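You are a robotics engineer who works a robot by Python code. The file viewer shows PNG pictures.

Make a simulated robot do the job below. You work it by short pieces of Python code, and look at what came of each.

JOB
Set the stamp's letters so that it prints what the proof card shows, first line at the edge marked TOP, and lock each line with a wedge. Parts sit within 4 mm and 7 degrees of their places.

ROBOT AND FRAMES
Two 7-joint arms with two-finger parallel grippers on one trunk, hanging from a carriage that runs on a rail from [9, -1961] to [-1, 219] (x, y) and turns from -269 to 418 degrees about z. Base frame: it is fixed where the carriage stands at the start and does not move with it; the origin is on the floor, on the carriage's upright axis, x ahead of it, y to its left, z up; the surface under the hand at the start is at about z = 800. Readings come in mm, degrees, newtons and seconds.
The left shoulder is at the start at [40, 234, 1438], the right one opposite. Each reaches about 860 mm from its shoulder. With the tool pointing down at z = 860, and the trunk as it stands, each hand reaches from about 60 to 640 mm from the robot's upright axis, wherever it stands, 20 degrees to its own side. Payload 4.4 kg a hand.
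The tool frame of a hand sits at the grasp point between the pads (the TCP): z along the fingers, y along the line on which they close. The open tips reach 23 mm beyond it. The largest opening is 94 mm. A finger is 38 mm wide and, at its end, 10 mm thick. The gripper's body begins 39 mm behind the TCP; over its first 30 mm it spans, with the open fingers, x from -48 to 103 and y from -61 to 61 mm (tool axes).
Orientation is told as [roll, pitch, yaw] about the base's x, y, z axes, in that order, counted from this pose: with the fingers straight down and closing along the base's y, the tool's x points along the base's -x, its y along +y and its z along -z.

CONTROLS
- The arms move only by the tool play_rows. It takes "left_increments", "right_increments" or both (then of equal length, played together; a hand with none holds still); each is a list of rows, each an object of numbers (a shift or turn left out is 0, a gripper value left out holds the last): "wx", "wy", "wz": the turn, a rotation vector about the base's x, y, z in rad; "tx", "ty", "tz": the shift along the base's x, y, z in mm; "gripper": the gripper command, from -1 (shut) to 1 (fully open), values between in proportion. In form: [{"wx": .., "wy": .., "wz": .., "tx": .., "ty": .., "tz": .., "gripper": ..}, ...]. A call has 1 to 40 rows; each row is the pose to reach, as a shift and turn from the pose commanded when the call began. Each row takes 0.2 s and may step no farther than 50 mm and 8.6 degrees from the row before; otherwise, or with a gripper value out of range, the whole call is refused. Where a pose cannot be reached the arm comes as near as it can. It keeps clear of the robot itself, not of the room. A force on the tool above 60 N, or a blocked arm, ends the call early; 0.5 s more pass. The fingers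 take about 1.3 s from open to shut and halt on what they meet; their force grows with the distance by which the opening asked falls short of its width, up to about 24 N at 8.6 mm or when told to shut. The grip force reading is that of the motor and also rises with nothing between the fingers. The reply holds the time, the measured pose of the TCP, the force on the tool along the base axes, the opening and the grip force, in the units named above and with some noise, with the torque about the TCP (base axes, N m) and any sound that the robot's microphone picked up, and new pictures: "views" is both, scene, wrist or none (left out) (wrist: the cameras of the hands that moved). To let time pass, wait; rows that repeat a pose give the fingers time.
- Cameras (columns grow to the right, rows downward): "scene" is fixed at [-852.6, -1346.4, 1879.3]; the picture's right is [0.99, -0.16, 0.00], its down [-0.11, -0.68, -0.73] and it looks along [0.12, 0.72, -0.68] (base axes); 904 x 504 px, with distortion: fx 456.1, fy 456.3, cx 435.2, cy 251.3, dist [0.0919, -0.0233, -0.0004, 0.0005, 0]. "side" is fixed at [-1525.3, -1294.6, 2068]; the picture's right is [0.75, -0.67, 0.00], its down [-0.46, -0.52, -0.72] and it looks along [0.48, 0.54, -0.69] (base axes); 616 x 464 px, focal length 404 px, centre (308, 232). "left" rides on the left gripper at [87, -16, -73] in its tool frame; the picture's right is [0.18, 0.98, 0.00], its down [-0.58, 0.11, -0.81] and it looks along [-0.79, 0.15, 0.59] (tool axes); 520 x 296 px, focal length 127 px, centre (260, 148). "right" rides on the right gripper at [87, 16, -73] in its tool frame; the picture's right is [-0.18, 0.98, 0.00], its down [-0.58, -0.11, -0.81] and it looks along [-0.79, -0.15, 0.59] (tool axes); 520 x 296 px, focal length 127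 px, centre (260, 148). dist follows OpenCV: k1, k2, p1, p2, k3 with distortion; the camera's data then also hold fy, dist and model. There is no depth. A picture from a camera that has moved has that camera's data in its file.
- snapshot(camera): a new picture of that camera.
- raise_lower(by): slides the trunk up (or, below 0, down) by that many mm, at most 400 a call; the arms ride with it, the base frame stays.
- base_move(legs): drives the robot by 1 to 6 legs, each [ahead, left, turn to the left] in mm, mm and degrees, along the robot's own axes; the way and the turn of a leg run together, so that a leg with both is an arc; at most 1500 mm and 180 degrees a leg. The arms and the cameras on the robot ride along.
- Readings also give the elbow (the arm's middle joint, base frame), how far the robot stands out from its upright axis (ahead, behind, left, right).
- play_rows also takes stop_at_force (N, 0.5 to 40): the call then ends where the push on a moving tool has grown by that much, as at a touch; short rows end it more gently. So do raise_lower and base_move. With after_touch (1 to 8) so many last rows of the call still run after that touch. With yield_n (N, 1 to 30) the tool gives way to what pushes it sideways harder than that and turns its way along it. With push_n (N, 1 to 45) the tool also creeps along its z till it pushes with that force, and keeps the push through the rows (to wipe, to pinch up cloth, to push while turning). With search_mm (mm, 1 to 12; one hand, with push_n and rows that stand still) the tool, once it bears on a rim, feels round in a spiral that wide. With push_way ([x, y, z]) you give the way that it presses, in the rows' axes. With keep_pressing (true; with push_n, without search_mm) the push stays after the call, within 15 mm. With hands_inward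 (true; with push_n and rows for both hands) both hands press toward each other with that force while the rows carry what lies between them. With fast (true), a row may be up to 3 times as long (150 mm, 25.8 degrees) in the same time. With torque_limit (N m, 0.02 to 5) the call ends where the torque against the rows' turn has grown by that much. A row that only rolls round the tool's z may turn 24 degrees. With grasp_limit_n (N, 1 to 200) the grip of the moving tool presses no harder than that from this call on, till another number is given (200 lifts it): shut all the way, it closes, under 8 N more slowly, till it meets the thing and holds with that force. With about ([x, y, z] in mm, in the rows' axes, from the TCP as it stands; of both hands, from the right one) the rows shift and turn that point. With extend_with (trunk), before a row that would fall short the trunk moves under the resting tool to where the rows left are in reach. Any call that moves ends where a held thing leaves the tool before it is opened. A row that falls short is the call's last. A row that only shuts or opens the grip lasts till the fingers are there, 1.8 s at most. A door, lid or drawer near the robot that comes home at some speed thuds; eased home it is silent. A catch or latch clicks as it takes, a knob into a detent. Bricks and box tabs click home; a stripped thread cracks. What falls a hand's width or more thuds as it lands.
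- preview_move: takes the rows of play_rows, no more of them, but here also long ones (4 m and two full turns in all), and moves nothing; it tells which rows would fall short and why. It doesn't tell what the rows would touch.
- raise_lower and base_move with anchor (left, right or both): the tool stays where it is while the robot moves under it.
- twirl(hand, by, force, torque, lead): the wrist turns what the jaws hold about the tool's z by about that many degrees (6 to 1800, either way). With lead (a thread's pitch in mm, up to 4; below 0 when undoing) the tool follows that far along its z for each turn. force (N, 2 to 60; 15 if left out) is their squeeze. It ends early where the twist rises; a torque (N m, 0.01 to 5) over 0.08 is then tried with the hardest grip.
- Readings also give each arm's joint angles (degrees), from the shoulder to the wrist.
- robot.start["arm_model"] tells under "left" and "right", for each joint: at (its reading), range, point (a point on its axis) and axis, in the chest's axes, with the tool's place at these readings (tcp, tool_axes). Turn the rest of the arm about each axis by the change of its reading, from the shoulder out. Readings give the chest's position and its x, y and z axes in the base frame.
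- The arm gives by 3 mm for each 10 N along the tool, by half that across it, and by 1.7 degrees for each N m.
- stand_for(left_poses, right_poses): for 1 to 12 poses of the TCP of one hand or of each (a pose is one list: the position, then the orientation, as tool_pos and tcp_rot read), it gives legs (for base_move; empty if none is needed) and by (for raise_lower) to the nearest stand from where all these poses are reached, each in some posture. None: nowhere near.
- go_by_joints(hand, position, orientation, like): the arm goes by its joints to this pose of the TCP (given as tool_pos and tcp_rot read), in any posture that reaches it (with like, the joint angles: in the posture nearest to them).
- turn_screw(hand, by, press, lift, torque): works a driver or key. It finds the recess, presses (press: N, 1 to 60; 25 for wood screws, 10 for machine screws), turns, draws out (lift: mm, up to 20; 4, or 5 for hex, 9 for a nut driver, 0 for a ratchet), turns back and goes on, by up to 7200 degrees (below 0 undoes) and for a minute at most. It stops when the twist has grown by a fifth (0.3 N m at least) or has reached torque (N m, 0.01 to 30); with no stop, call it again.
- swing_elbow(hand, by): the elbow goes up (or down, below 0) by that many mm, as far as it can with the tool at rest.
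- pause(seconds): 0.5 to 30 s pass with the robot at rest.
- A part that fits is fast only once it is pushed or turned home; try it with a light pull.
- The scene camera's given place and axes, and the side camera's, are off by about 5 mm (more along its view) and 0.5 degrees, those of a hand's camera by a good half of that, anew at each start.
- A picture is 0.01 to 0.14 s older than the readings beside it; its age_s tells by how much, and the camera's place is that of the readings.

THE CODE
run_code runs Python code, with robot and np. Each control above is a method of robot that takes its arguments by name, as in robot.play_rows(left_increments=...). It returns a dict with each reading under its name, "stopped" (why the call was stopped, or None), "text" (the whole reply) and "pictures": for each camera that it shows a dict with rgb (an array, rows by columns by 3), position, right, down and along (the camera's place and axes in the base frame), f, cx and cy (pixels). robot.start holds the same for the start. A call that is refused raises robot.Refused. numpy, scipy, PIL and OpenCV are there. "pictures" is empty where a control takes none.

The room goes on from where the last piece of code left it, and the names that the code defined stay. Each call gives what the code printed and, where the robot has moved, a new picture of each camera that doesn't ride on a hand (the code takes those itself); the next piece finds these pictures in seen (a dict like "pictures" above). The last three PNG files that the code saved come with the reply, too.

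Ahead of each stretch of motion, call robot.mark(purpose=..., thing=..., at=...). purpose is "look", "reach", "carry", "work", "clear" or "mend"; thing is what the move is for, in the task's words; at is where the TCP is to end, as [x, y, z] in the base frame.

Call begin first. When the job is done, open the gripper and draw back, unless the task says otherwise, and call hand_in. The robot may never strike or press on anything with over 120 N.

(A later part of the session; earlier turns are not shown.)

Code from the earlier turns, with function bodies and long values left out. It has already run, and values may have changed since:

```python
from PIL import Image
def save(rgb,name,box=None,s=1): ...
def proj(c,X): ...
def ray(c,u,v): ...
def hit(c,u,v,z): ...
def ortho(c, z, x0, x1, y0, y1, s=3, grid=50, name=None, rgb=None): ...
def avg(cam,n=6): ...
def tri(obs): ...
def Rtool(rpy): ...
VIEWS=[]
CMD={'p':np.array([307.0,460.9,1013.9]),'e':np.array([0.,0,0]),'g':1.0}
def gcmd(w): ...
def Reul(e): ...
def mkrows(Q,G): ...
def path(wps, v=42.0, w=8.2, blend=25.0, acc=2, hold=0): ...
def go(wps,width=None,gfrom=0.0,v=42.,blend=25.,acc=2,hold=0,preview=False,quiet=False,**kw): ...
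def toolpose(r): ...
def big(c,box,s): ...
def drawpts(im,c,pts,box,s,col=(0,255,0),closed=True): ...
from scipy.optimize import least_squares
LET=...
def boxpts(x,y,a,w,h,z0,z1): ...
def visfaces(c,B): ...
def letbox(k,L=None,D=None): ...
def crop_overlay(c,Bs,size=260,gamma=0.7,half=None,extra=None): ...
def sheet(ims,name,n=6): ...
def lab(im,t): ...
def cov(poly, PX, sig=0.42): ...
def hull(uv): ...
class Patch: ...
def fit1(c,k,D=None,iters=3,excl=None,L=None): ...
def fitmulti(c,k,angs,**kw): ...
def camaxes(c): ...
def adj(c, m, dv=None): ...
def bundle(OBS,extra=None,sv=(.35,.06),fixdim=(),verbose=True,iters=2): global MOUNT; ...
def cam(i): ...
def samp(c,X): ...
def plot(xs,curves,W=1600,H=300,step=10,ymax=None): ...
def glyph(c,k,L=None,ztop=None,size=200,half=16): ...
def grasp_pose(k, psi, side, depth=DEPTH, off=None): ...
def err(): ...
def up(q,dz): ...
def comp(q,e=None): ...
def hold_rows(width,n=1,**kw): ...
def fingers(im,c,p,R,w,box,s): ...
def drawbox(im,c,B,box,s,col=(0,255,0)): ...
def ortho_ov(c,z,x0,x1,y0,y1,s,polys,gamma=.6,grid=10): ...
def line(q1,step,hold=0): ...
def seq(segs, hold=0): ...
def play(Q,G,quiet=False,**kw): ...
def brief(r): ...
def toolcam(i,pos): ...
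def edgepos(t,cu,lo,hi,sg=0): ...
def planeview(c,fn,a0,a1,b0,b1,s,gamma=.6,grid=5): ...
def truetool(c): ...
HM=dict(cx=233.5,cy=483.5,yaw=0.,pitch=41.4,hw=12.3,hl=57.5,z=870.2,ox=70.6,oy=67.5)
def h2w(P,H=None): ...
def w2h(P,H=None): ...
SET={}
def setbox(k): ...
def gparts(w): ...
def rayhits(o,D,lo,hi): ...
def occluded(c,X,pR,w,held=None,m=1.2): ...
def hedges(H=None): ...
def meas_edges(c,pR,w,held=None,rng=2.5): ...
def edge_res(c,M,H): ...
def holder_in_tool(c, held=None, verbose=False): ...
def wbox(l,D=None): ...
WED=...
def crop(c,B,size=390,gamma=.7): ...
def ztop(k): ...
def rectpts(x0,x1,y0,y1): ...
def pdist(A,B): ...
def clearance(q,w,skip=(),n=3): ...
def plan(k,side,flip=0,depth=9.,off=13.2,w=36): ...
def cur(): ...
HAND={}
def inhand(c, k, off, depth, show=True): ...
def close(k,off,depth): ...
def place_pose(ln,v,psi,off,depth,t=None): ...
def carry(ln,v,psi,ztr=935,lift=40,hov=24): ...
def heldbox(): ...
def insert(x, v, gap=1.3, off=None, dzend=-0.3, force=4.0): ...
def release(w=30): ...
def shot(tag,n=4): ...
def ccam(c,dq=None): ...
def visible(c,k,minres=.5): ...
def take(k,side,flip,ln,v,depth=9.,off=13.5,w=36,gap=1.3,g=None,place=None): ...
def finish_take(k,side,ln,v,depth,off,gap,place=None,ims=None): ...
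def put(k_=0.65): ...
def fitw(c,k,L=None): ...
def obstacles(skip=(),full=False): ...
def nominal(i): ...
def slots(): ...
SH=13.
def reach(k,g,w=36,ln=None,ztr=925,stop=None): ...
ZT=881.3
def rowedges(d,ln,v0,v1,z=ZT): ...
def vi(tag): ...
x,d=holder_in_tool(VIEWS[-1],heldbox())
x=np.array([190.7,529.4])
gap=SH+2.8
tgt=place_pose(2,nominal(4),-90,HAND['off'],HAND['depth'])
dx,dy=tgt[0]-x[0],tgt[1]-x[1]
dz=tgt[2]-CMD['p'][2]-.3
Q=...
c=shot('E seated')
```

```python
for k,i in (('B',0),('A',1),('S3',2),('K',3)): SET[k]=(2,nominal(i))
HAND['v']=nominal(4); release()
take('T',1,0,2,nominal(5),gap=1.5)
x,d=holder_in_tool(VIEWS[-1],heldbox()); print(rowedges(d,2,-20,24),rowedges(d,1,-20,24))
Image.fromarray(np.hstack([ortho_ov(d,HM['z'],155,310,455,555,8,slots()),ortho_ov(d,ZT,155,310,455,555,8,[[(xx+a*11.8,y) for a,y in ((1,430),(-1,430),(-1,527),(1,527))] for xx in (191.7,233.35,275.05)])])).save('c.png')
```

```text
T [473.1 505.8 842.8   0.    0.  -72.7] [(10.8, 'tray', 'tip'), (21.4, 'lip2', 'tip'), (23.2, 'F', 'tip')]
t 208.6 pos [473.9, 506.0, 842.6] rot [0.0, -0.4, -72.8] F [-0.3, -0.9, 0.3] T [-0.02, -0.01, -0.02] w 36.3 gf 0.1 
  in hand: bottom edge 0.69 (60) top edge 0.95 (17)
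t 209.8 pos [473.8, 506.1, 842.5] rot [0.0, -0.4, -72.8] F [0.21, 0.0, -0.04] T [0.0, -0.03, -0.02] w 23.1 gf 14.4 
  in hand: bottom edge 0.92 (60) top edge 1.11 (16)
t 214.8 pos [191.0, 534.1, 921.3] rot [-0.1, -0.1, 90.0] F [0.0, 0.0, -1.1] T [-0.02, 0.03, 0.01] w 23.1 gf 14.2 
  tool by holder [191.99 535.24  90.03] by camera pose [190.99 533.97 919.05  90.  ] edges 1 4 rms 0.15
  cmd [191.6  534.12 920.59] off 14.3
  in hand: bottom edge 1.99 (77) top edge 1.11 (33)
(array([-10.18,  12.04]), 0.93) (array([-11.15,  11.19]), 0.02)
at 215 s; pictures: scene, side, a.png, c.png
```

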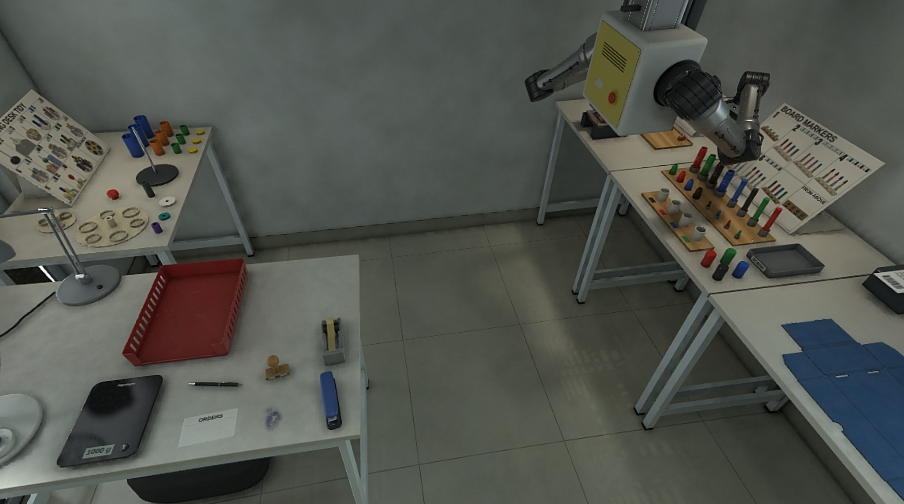

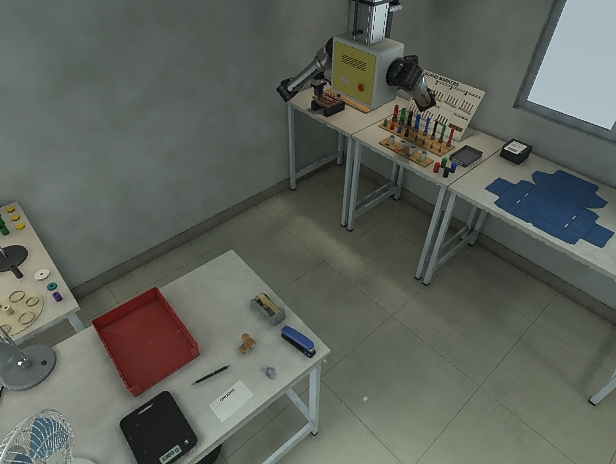

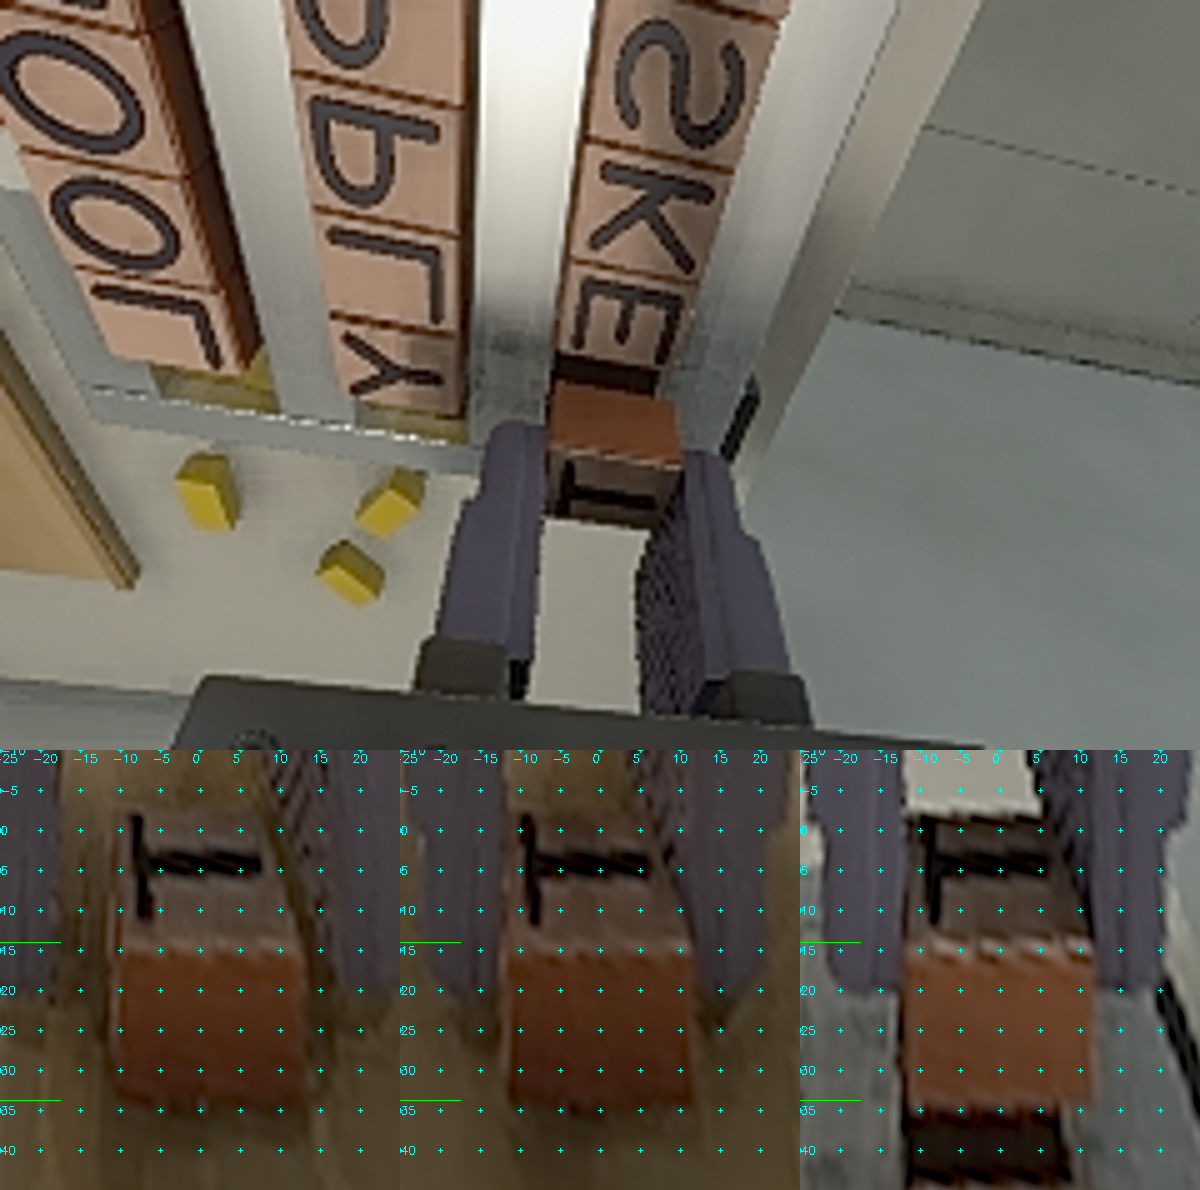

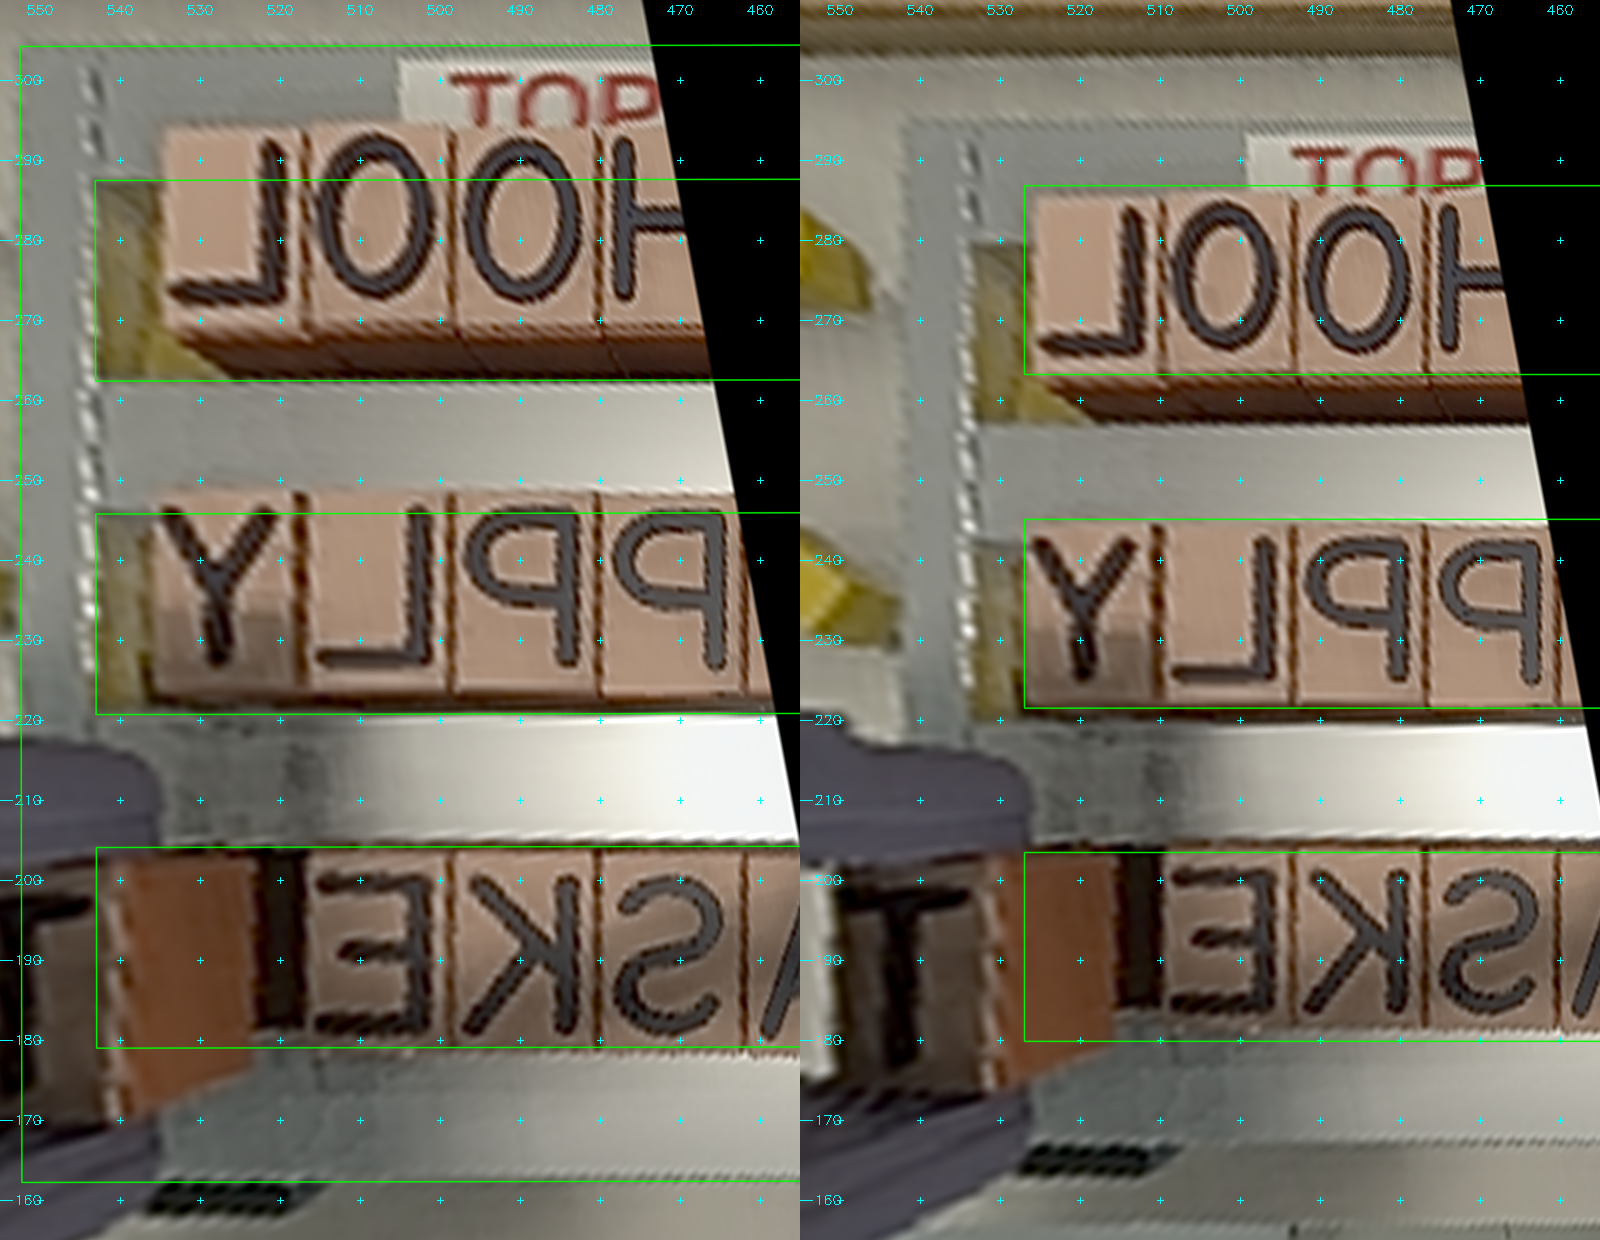

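```python
c=VIEWS[-1]; x,d=holder_in_tool(c,heldbox())
for k in WED: print(k,np.round(LET[k][:3],1),fitw(d,k))
HAND['x'][:2]=[191.7,535.1]
put(1.0)
LET['W1'][:3]=[323.1,630.7,88.5]; LET['W2'][:3]=[276.3,668.4,-51.4]; LET['W3'][:3]=[256.1,622.1,53.5]
g=plan('W1',1,180,6.,14.); print(g,clearance(g,35,['W1']))
reach('W1',g,35,0)
c=shot('W1 open'); inhand(c,'W1',14.,6.)
Image.fromarray(HAND['im']).resize((800,880),Image.BICUBIC).save('c.png')
save(255*(np.clip(c['rgb'],0,255)/255)**.65,'a.png',(160,0,460,170),5)
```

```text
W1 [323.1 630.4  88.9] (array([322.85157511, 631.75301449,  89.9767977 ]), np.float64(8.87989307724623))
W2 [276.8 667.9 -51.2] (array([276.09945263, 669.28211387, -49.63633892]), np.float64(7.967986051359861))
W3 [256.4 622.2  54.7] (array([256.33954425, 623.66725272,  51.53839058]), np.float64(9.581611678712644))
  correction -0.10 -2.48, down -25.3
t 217.3 pos [192.1, 532.8, 897.2] rot [-0.1, -0.2, 90.0] F [0.5, -0.1, -1.1] T [-0.03, 0.0, 0.05] w 23.1 gf 14.0 
  short of the floor by 0.0
[337.09520255 630.33352272 831.77929684   0.           0.
  -1.5       ] [(16.2, 'lip1', 'tip'), (16.2, 'tray', 'tip'), (25.0, 'cradle', 'rail')]
t 222.1 pos [338.3, 630.4, 832.9] rot [-0.3, 0.0, -1.4] F [-0.5, -0.1, 0.3] T [-0.01, 0.03, 0.03] w 35.3 gf 0.1 
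  in hand: bottom edge -1.23 (43) top edge 1.33 (7)
at 222 s; pictures: scene, side, b.png, c.png, a.png
```

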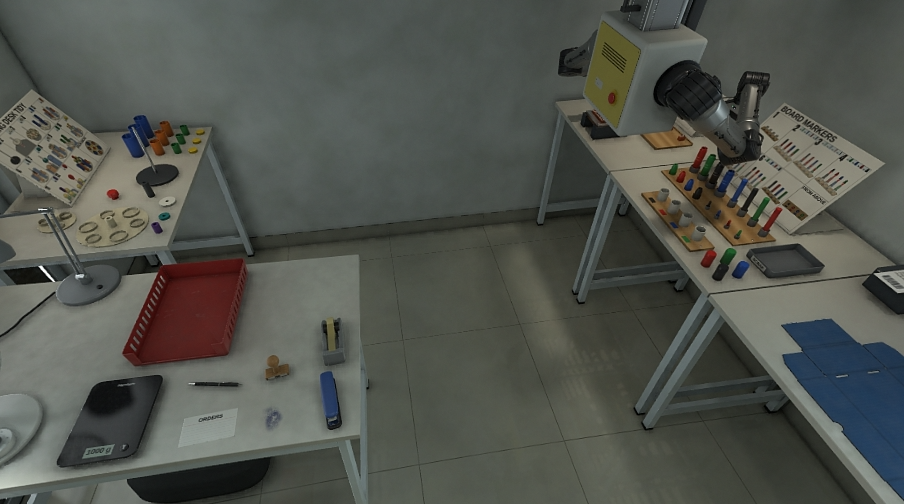

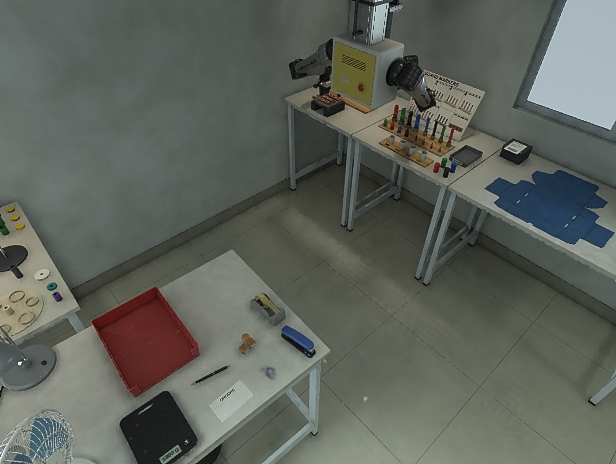

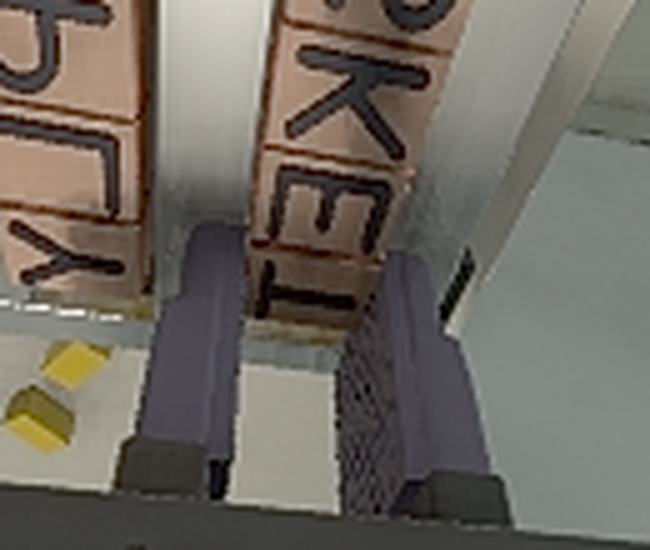

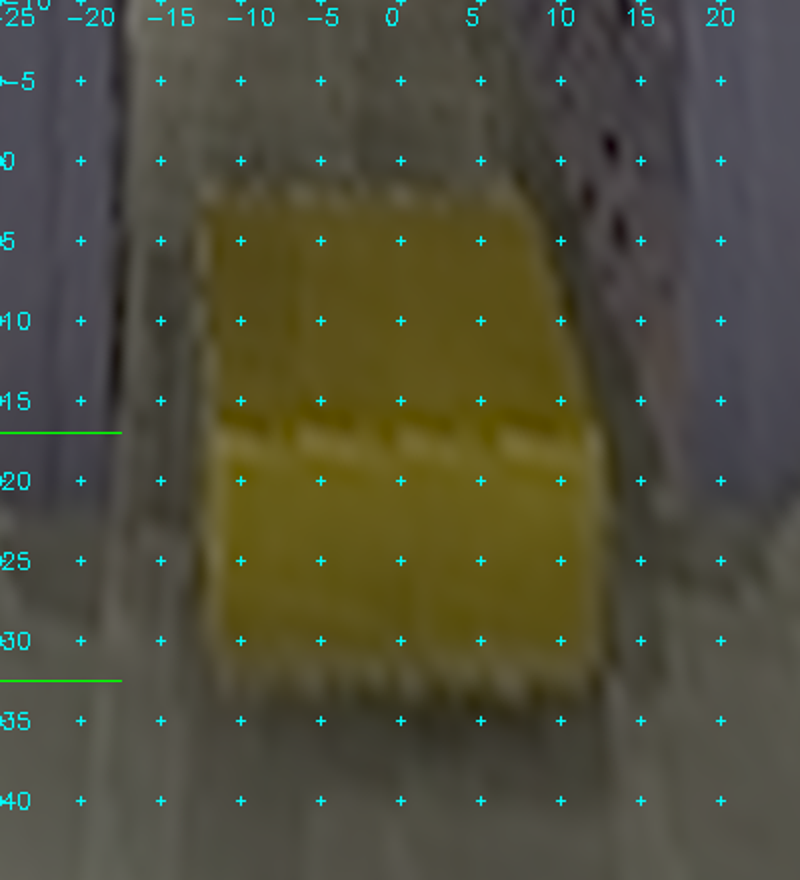

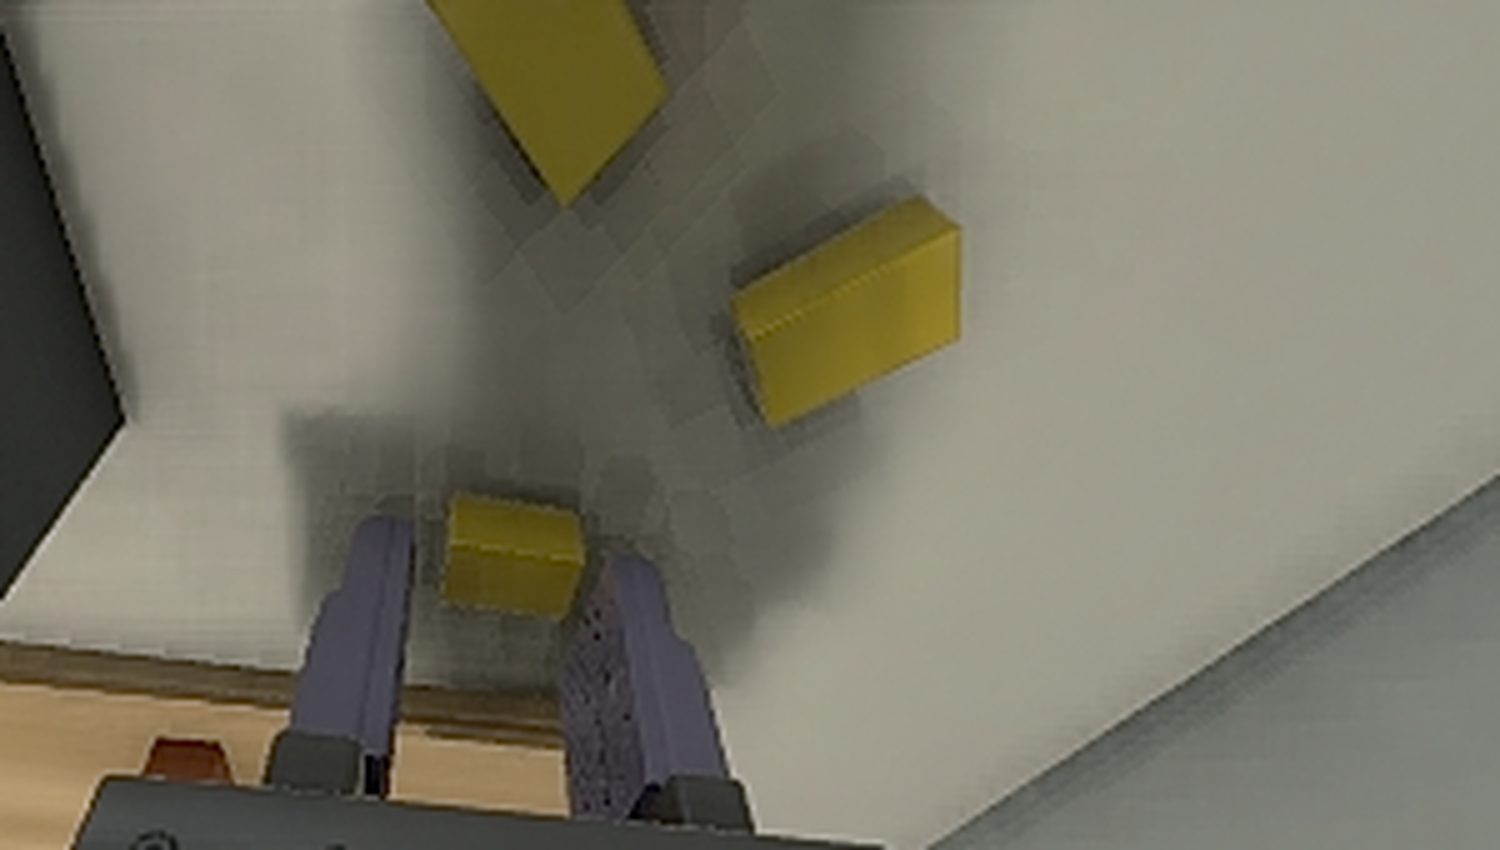

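```python
c=VIEWS[-1]; d=ccam(c); x=np.r_[13.6,23.6,15.8,LET['W2'][:3]]
for it in range(2):
    mk=lambda x:wbox(x[3:],dict(w=x[0],h=x[1],t=x[2],wb=x[0]))
    pa=Patch(d,mk(x),margin=3,glyph=False); x=least_squares(lambda x:pa.res(d,mk(x)),x,loss='soft_l1',f_scale=8).x
print('W2',x.round(2))
WT=15.8
def wtake(k,ln,off=14.,depth=6.,e=0.):
    r=hold_rows(0,1,grasp_limit_n=200); c=shot(k+' grasp'); HAND.update(k=k,off=off+e,depth=depth); inhand(c,k,off,depth); ims=[HAND['im']]
    assert 21.5<r['left_grip_width']<25
    c=carry(ln,535.2-HM['cy'],90,hov=26,ztr=932)
    x,d=holder_in_tool(c,heldbox(),True); print(CMD['p'].round(2)); HAND['x']=x
    inhand(c,k,off,depth); ims.append(HAND['im']); ims.append(np.zeros_like(ims[0]))
    top=np.array(Image.fromarray((255*(np.clip(c['rgb'],0,255)/255)**.65).astype(np.uint8)).crop((140,20,380,170)).resize((1200,750),Image.BICUBIC))
    Image.fromarray(np.vstack([top,np.hstack(ims)])).save('a.png')
    d=ccam(c); print('rows by cmd pose',[rowedges(d,l,0,40) for l in range(3) if abs(l-ln)<2])
    Image.fromarray(np.hstack([ortho_ov(d,HM['z'],155,310,465,565,8,slots()),ortho_ov(d,ZT,155,310,465,565,8,[[(xx+a*11.8,y) for a,y in ((1,430),(-1,430),(-1,527.2),(1,527.2))] for xx in (191.7,233.35,275.05)])])).save('c.png')
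wtake('W1',0,e=-0.1)
```

```text
W2 [ 14.28  24.18  13.43 276.15 670.06 -51.19]
t 223.1 pos [338.2, 630.5, 832.9] rot [-0.3, 0.0, -1.4] F [-0.01, -0.03, 0.08] T [0.01, 0.01, -0.05] w 23.0 gf 24.2 
  in hand: bottom edge -1.46 (43) top edge 1.03 (10)
t 226.8 pos [274.7, 550.4, 921.2] rot [-0.2, 0.1, 89.7] F [-0.3, -0.3, -0.6] T [0.0, 0.02, 0.02] w 23.0 gf 23.9 
  tool by holder [275.56 548.26  89.83] by camera pose [275.4  550.54 921.89  89.76] edges 2 4 rms 0.26
[274.95 549.17 920.1 ]
  in hand: bottom edge 1.61 (41) top edge 1.02 (20)
rows by cmd pose [(array([-10.1 ,  12.42]), 1.16), (array([-11.06,  12.4 ]), 0.67)]
at 227 s; pictures: scene, side, a.png, c.png
```

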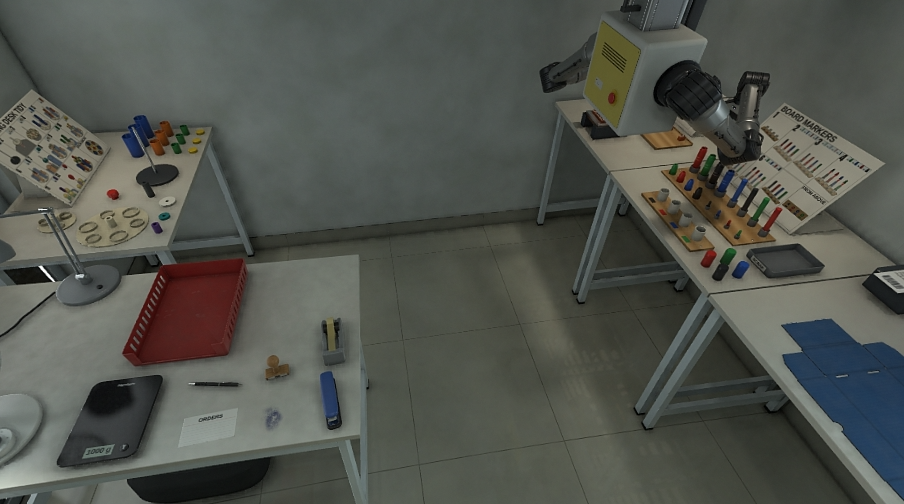

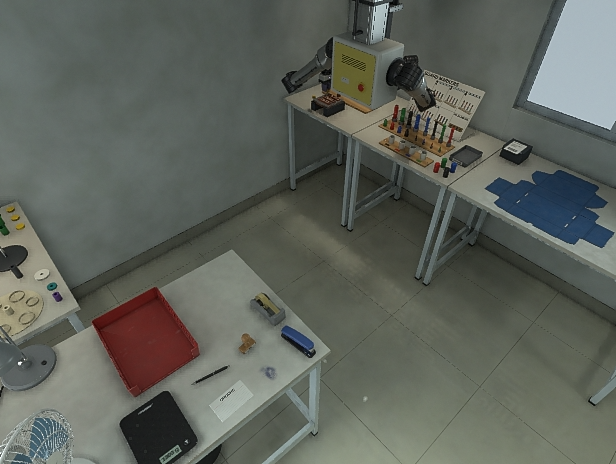

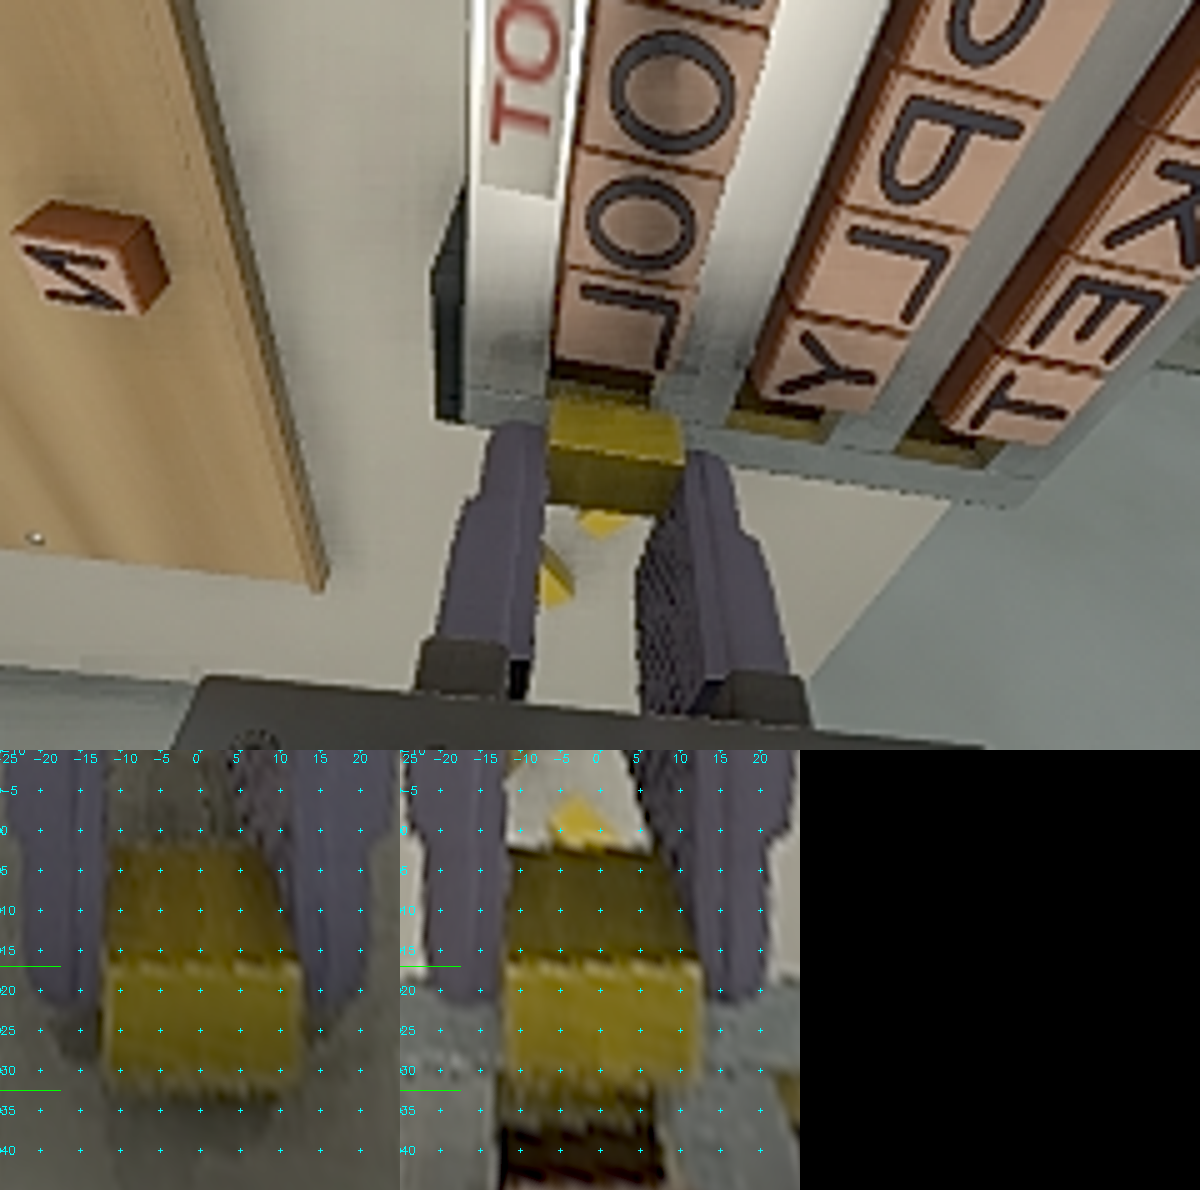

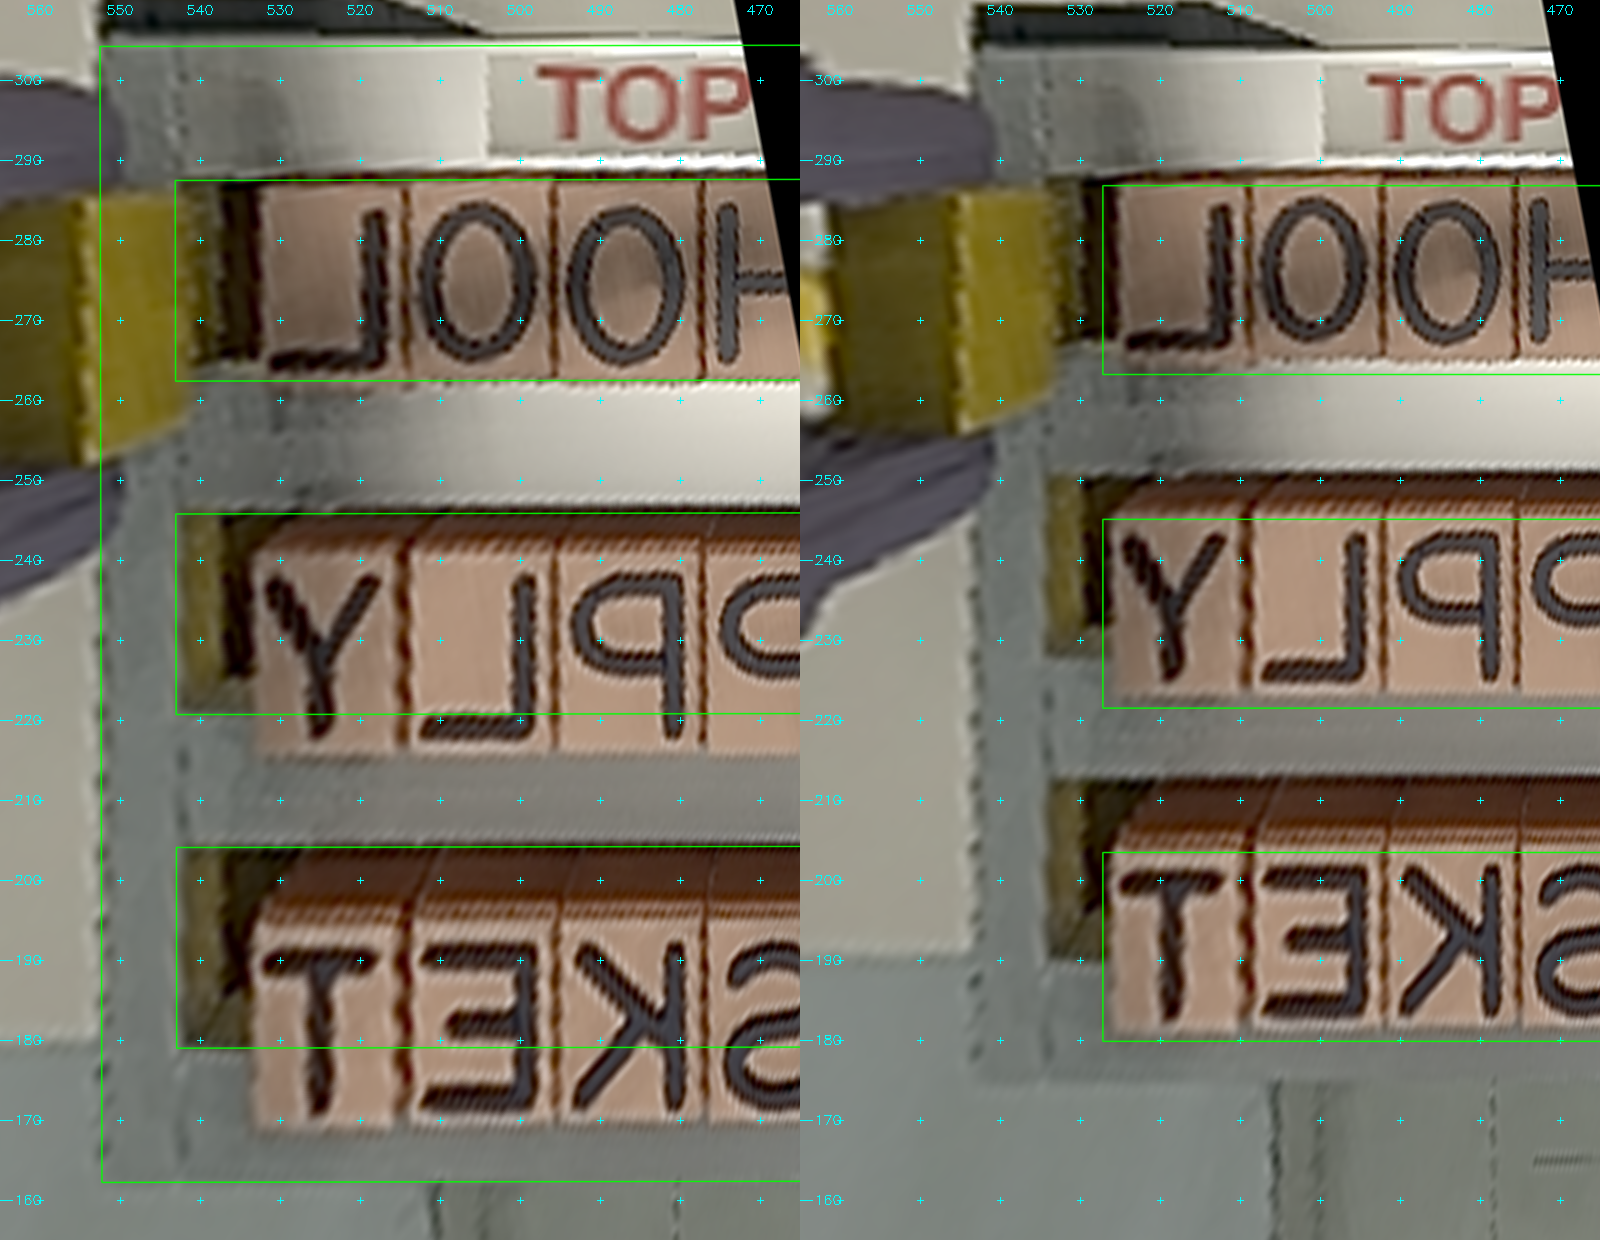

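```python
dx=0.85; dy=-1.45; z0=CMD['p'][2]
Q=seq([([dx,0,-2],4),([dx,0,907-z0],4.5),([dx,dy,903-z0],2),([dx,dy,897-z0],2),([dx,dy,892-z0],1)],hold=1)
r=play(Q,np.full(len(Q),CMD['g']),stop_at_force=5.); print(CMD['p'],r['stopped'])
c=shot('W1 in'); print(truetool(c)[0]); inhand(c,'W1',14.,6.)
save(255*(np.clip(c['rgb'],0,255)/255)**.6,'b.png',(200,60,360,170),8)
```

```text
t 230.4 pos [274.2, 550.5, 895.6] rot [-0.3, -0.2, 90.4] F [0.6, 3.7, -2.0] T [0.1, -0.02, -0.03] w 23.0 gf 23.9 STOP stopped in row 16 (left hand): the force on the tool changed by as muc
    heard: snap
[275.80303625 547.72157691 895.6       ] stopped in row 16 (left hand): the force on the tool changed by as much as was asked; the commanded pose now lies on the row's line, as far along as the tool got
[274.49206527 550.64676594 894.22186685]
  in hand: bottom edge 2.22 (9) top edge -0.02 (11)
at 230 s; pictures: scene, side, b.png
```

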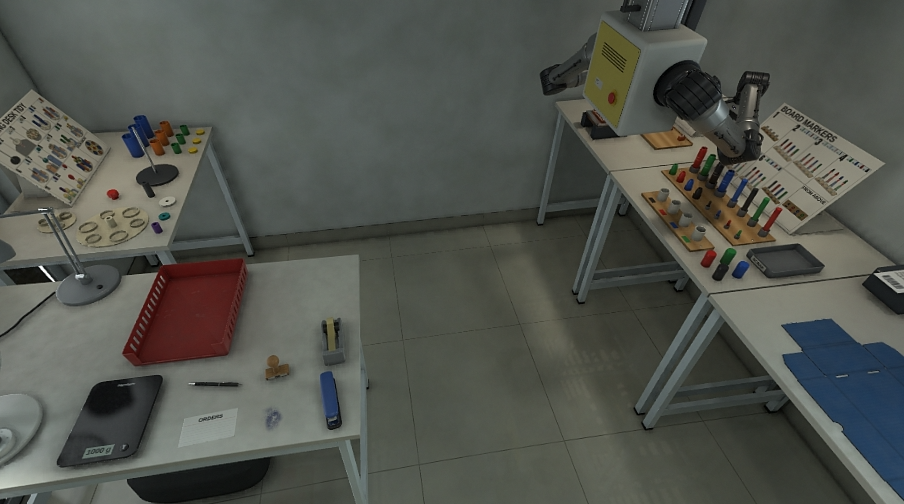

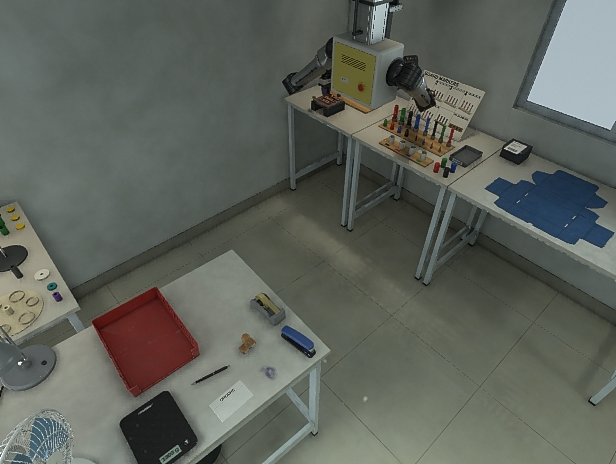

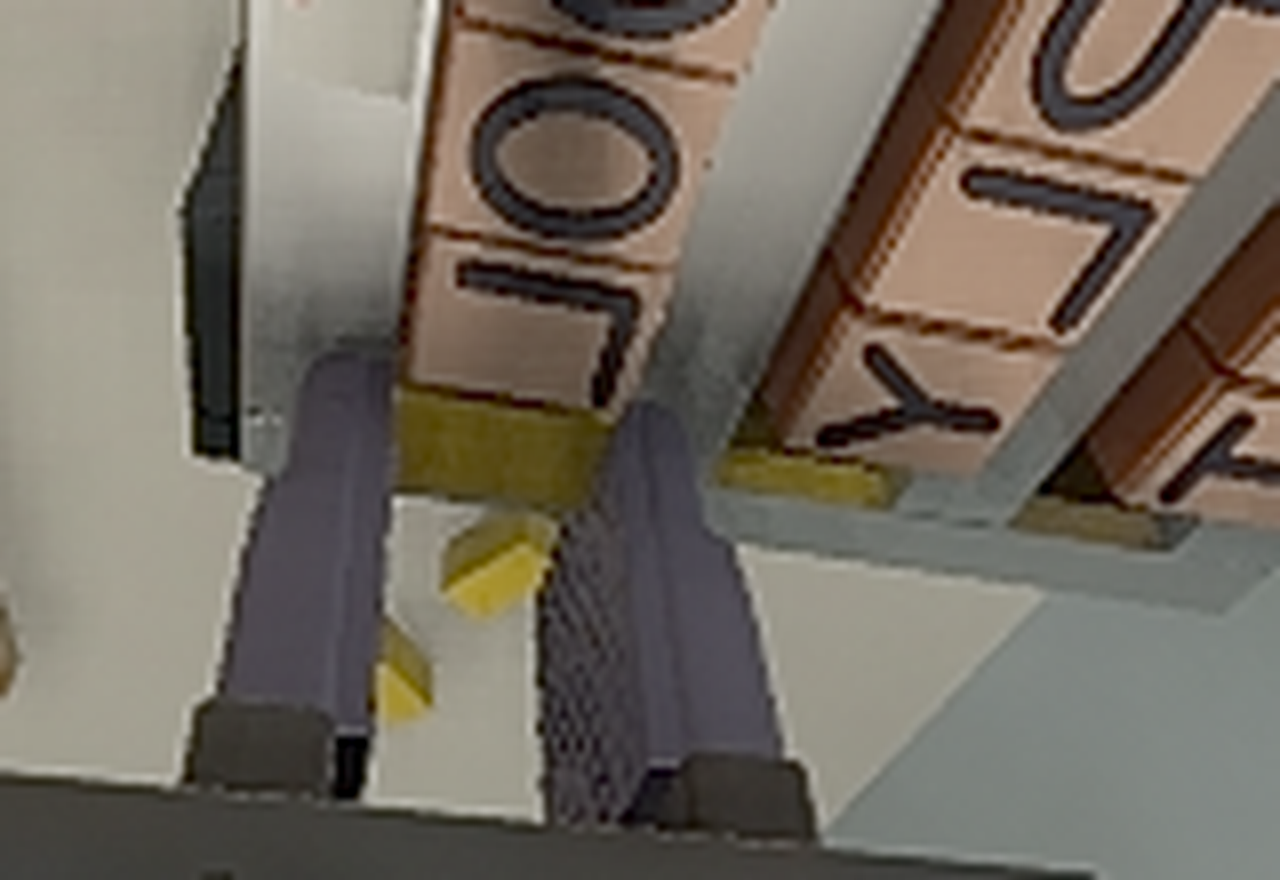

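```python
robot.mark(purpose='work',thing='wedge of line 1: press home, then a light pull',at=[275.5,549,894])
zn=895.0
Q=seq([([0,.55,zn-3.6-CMD['p'][2]],1.5)],hold=2)
r=play(Q,np.full(len(Q),CMD['g'])); print(CMD['p'])
c=shot('W1 press'); print(truetool(c)[0])
Q=seq([([0,0,4.8],1.7)],hold=3)
r=play(Q,np.full(len(Q),CMD['g'])); print(CMD['p'])
c=shot('W1 pull'); print(truetool(c)[0])
Image.fromarray(np.hstack([big({'rgb':255*(np.clip(v['rgb'],0,255)/255)**.6},(225,85,305,145),6) for v in VIEWS[-3:]])).save('b.png')
```

```text
t 231.5 pos [274.3, 550.7, 895.5] rot [-0.1, 0.1, 90.2] F [-4.05, -0.65, 9.94] T [-0.07, 0.09, -0.05] w 23.0 gf 23.4 
[275.80303625 548.27157691 891.4       ]
[275.38284962 551.78948071 893.6964395 ]
t 232.8 pos [274.3, 550.5, 895.6] rot [-0.2, -0.2, 90.3] F [-0.9, 3.07, -2.87] T [0.14, 0.01, 0.01] w 23.0 gf 23.8 
[275.80303625 548.27157691 896.2       ]
[275.5041816  551.98774836 893.37051903]
at 233 s; pictures: scene, side, b.png
```

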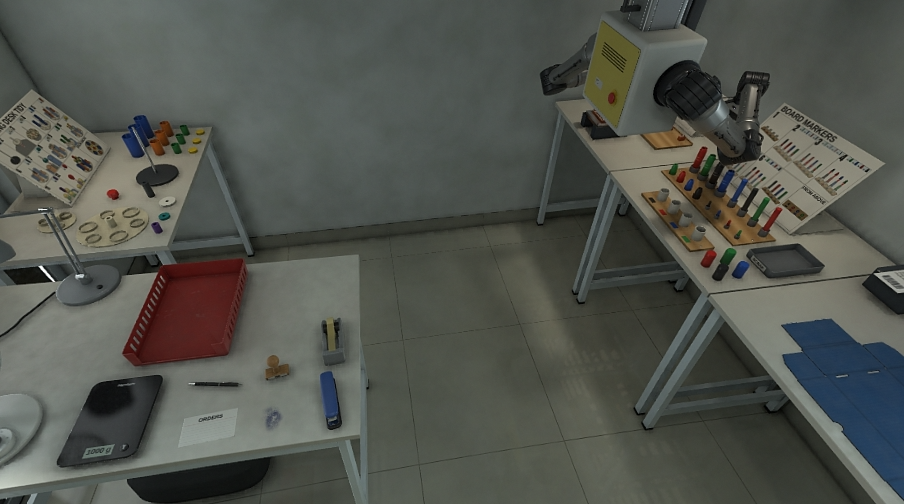

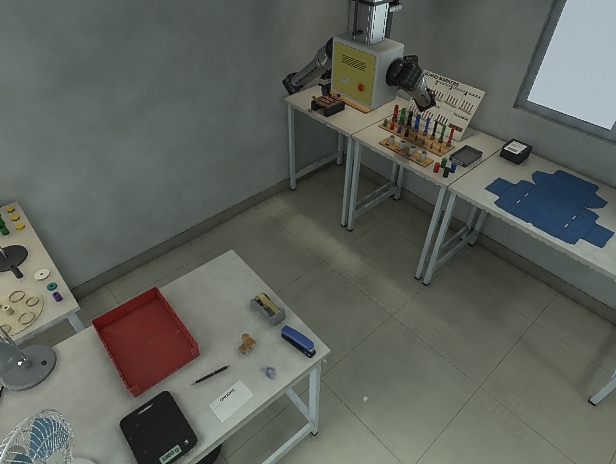

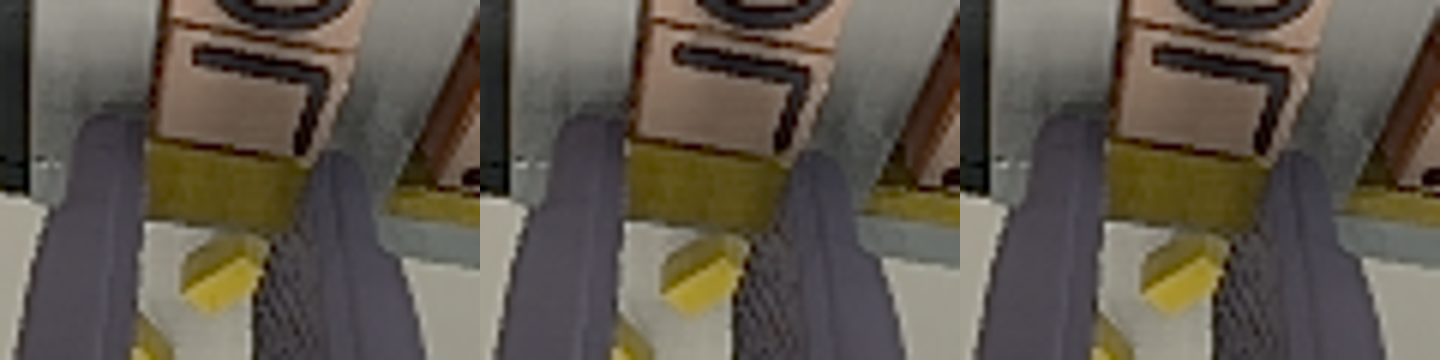

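```python
HAND['v']=536.2-HM['cy']; release()
LET['W2'][:3]=[276.2,669.0,-51.2]
g=plan('W2',1,0,6.,14.); print(g,clearance(g,35,['W2']))
reach('W2',g,35,1)
c=shot('W2 open'); eb,et=inhand(c,'W2',14.,6.)
Image.fromarray(HAND['im']).resize((600,660),Image.BICUBIC).save('c.png')
save(255*(np.clip(c['rgb'],0,255)/255)**.65,'a.png',(160,0,460,170),4)
```

```text
[287.11073151 677.77245336 831.77929684   0.           0.
  38.8       ] [(24.5, 'rim', 'cam'), (26.8, 'W3', 'tip'), (27.2, 'cradle', 'cam')]
t 236.9 pos [286.2, 678.2, 831.7] rot [-0.2, 0.0, 39.2] F [0.1, -0.3, -0.5] T [0.0, -0.01, 0.03] w 35.0 gf 0.0 
  in hand: bottom edge -1.30 (38) top edge 0.94 (11)
at 237 s; pictures: scene, side, c.png, a.png
```

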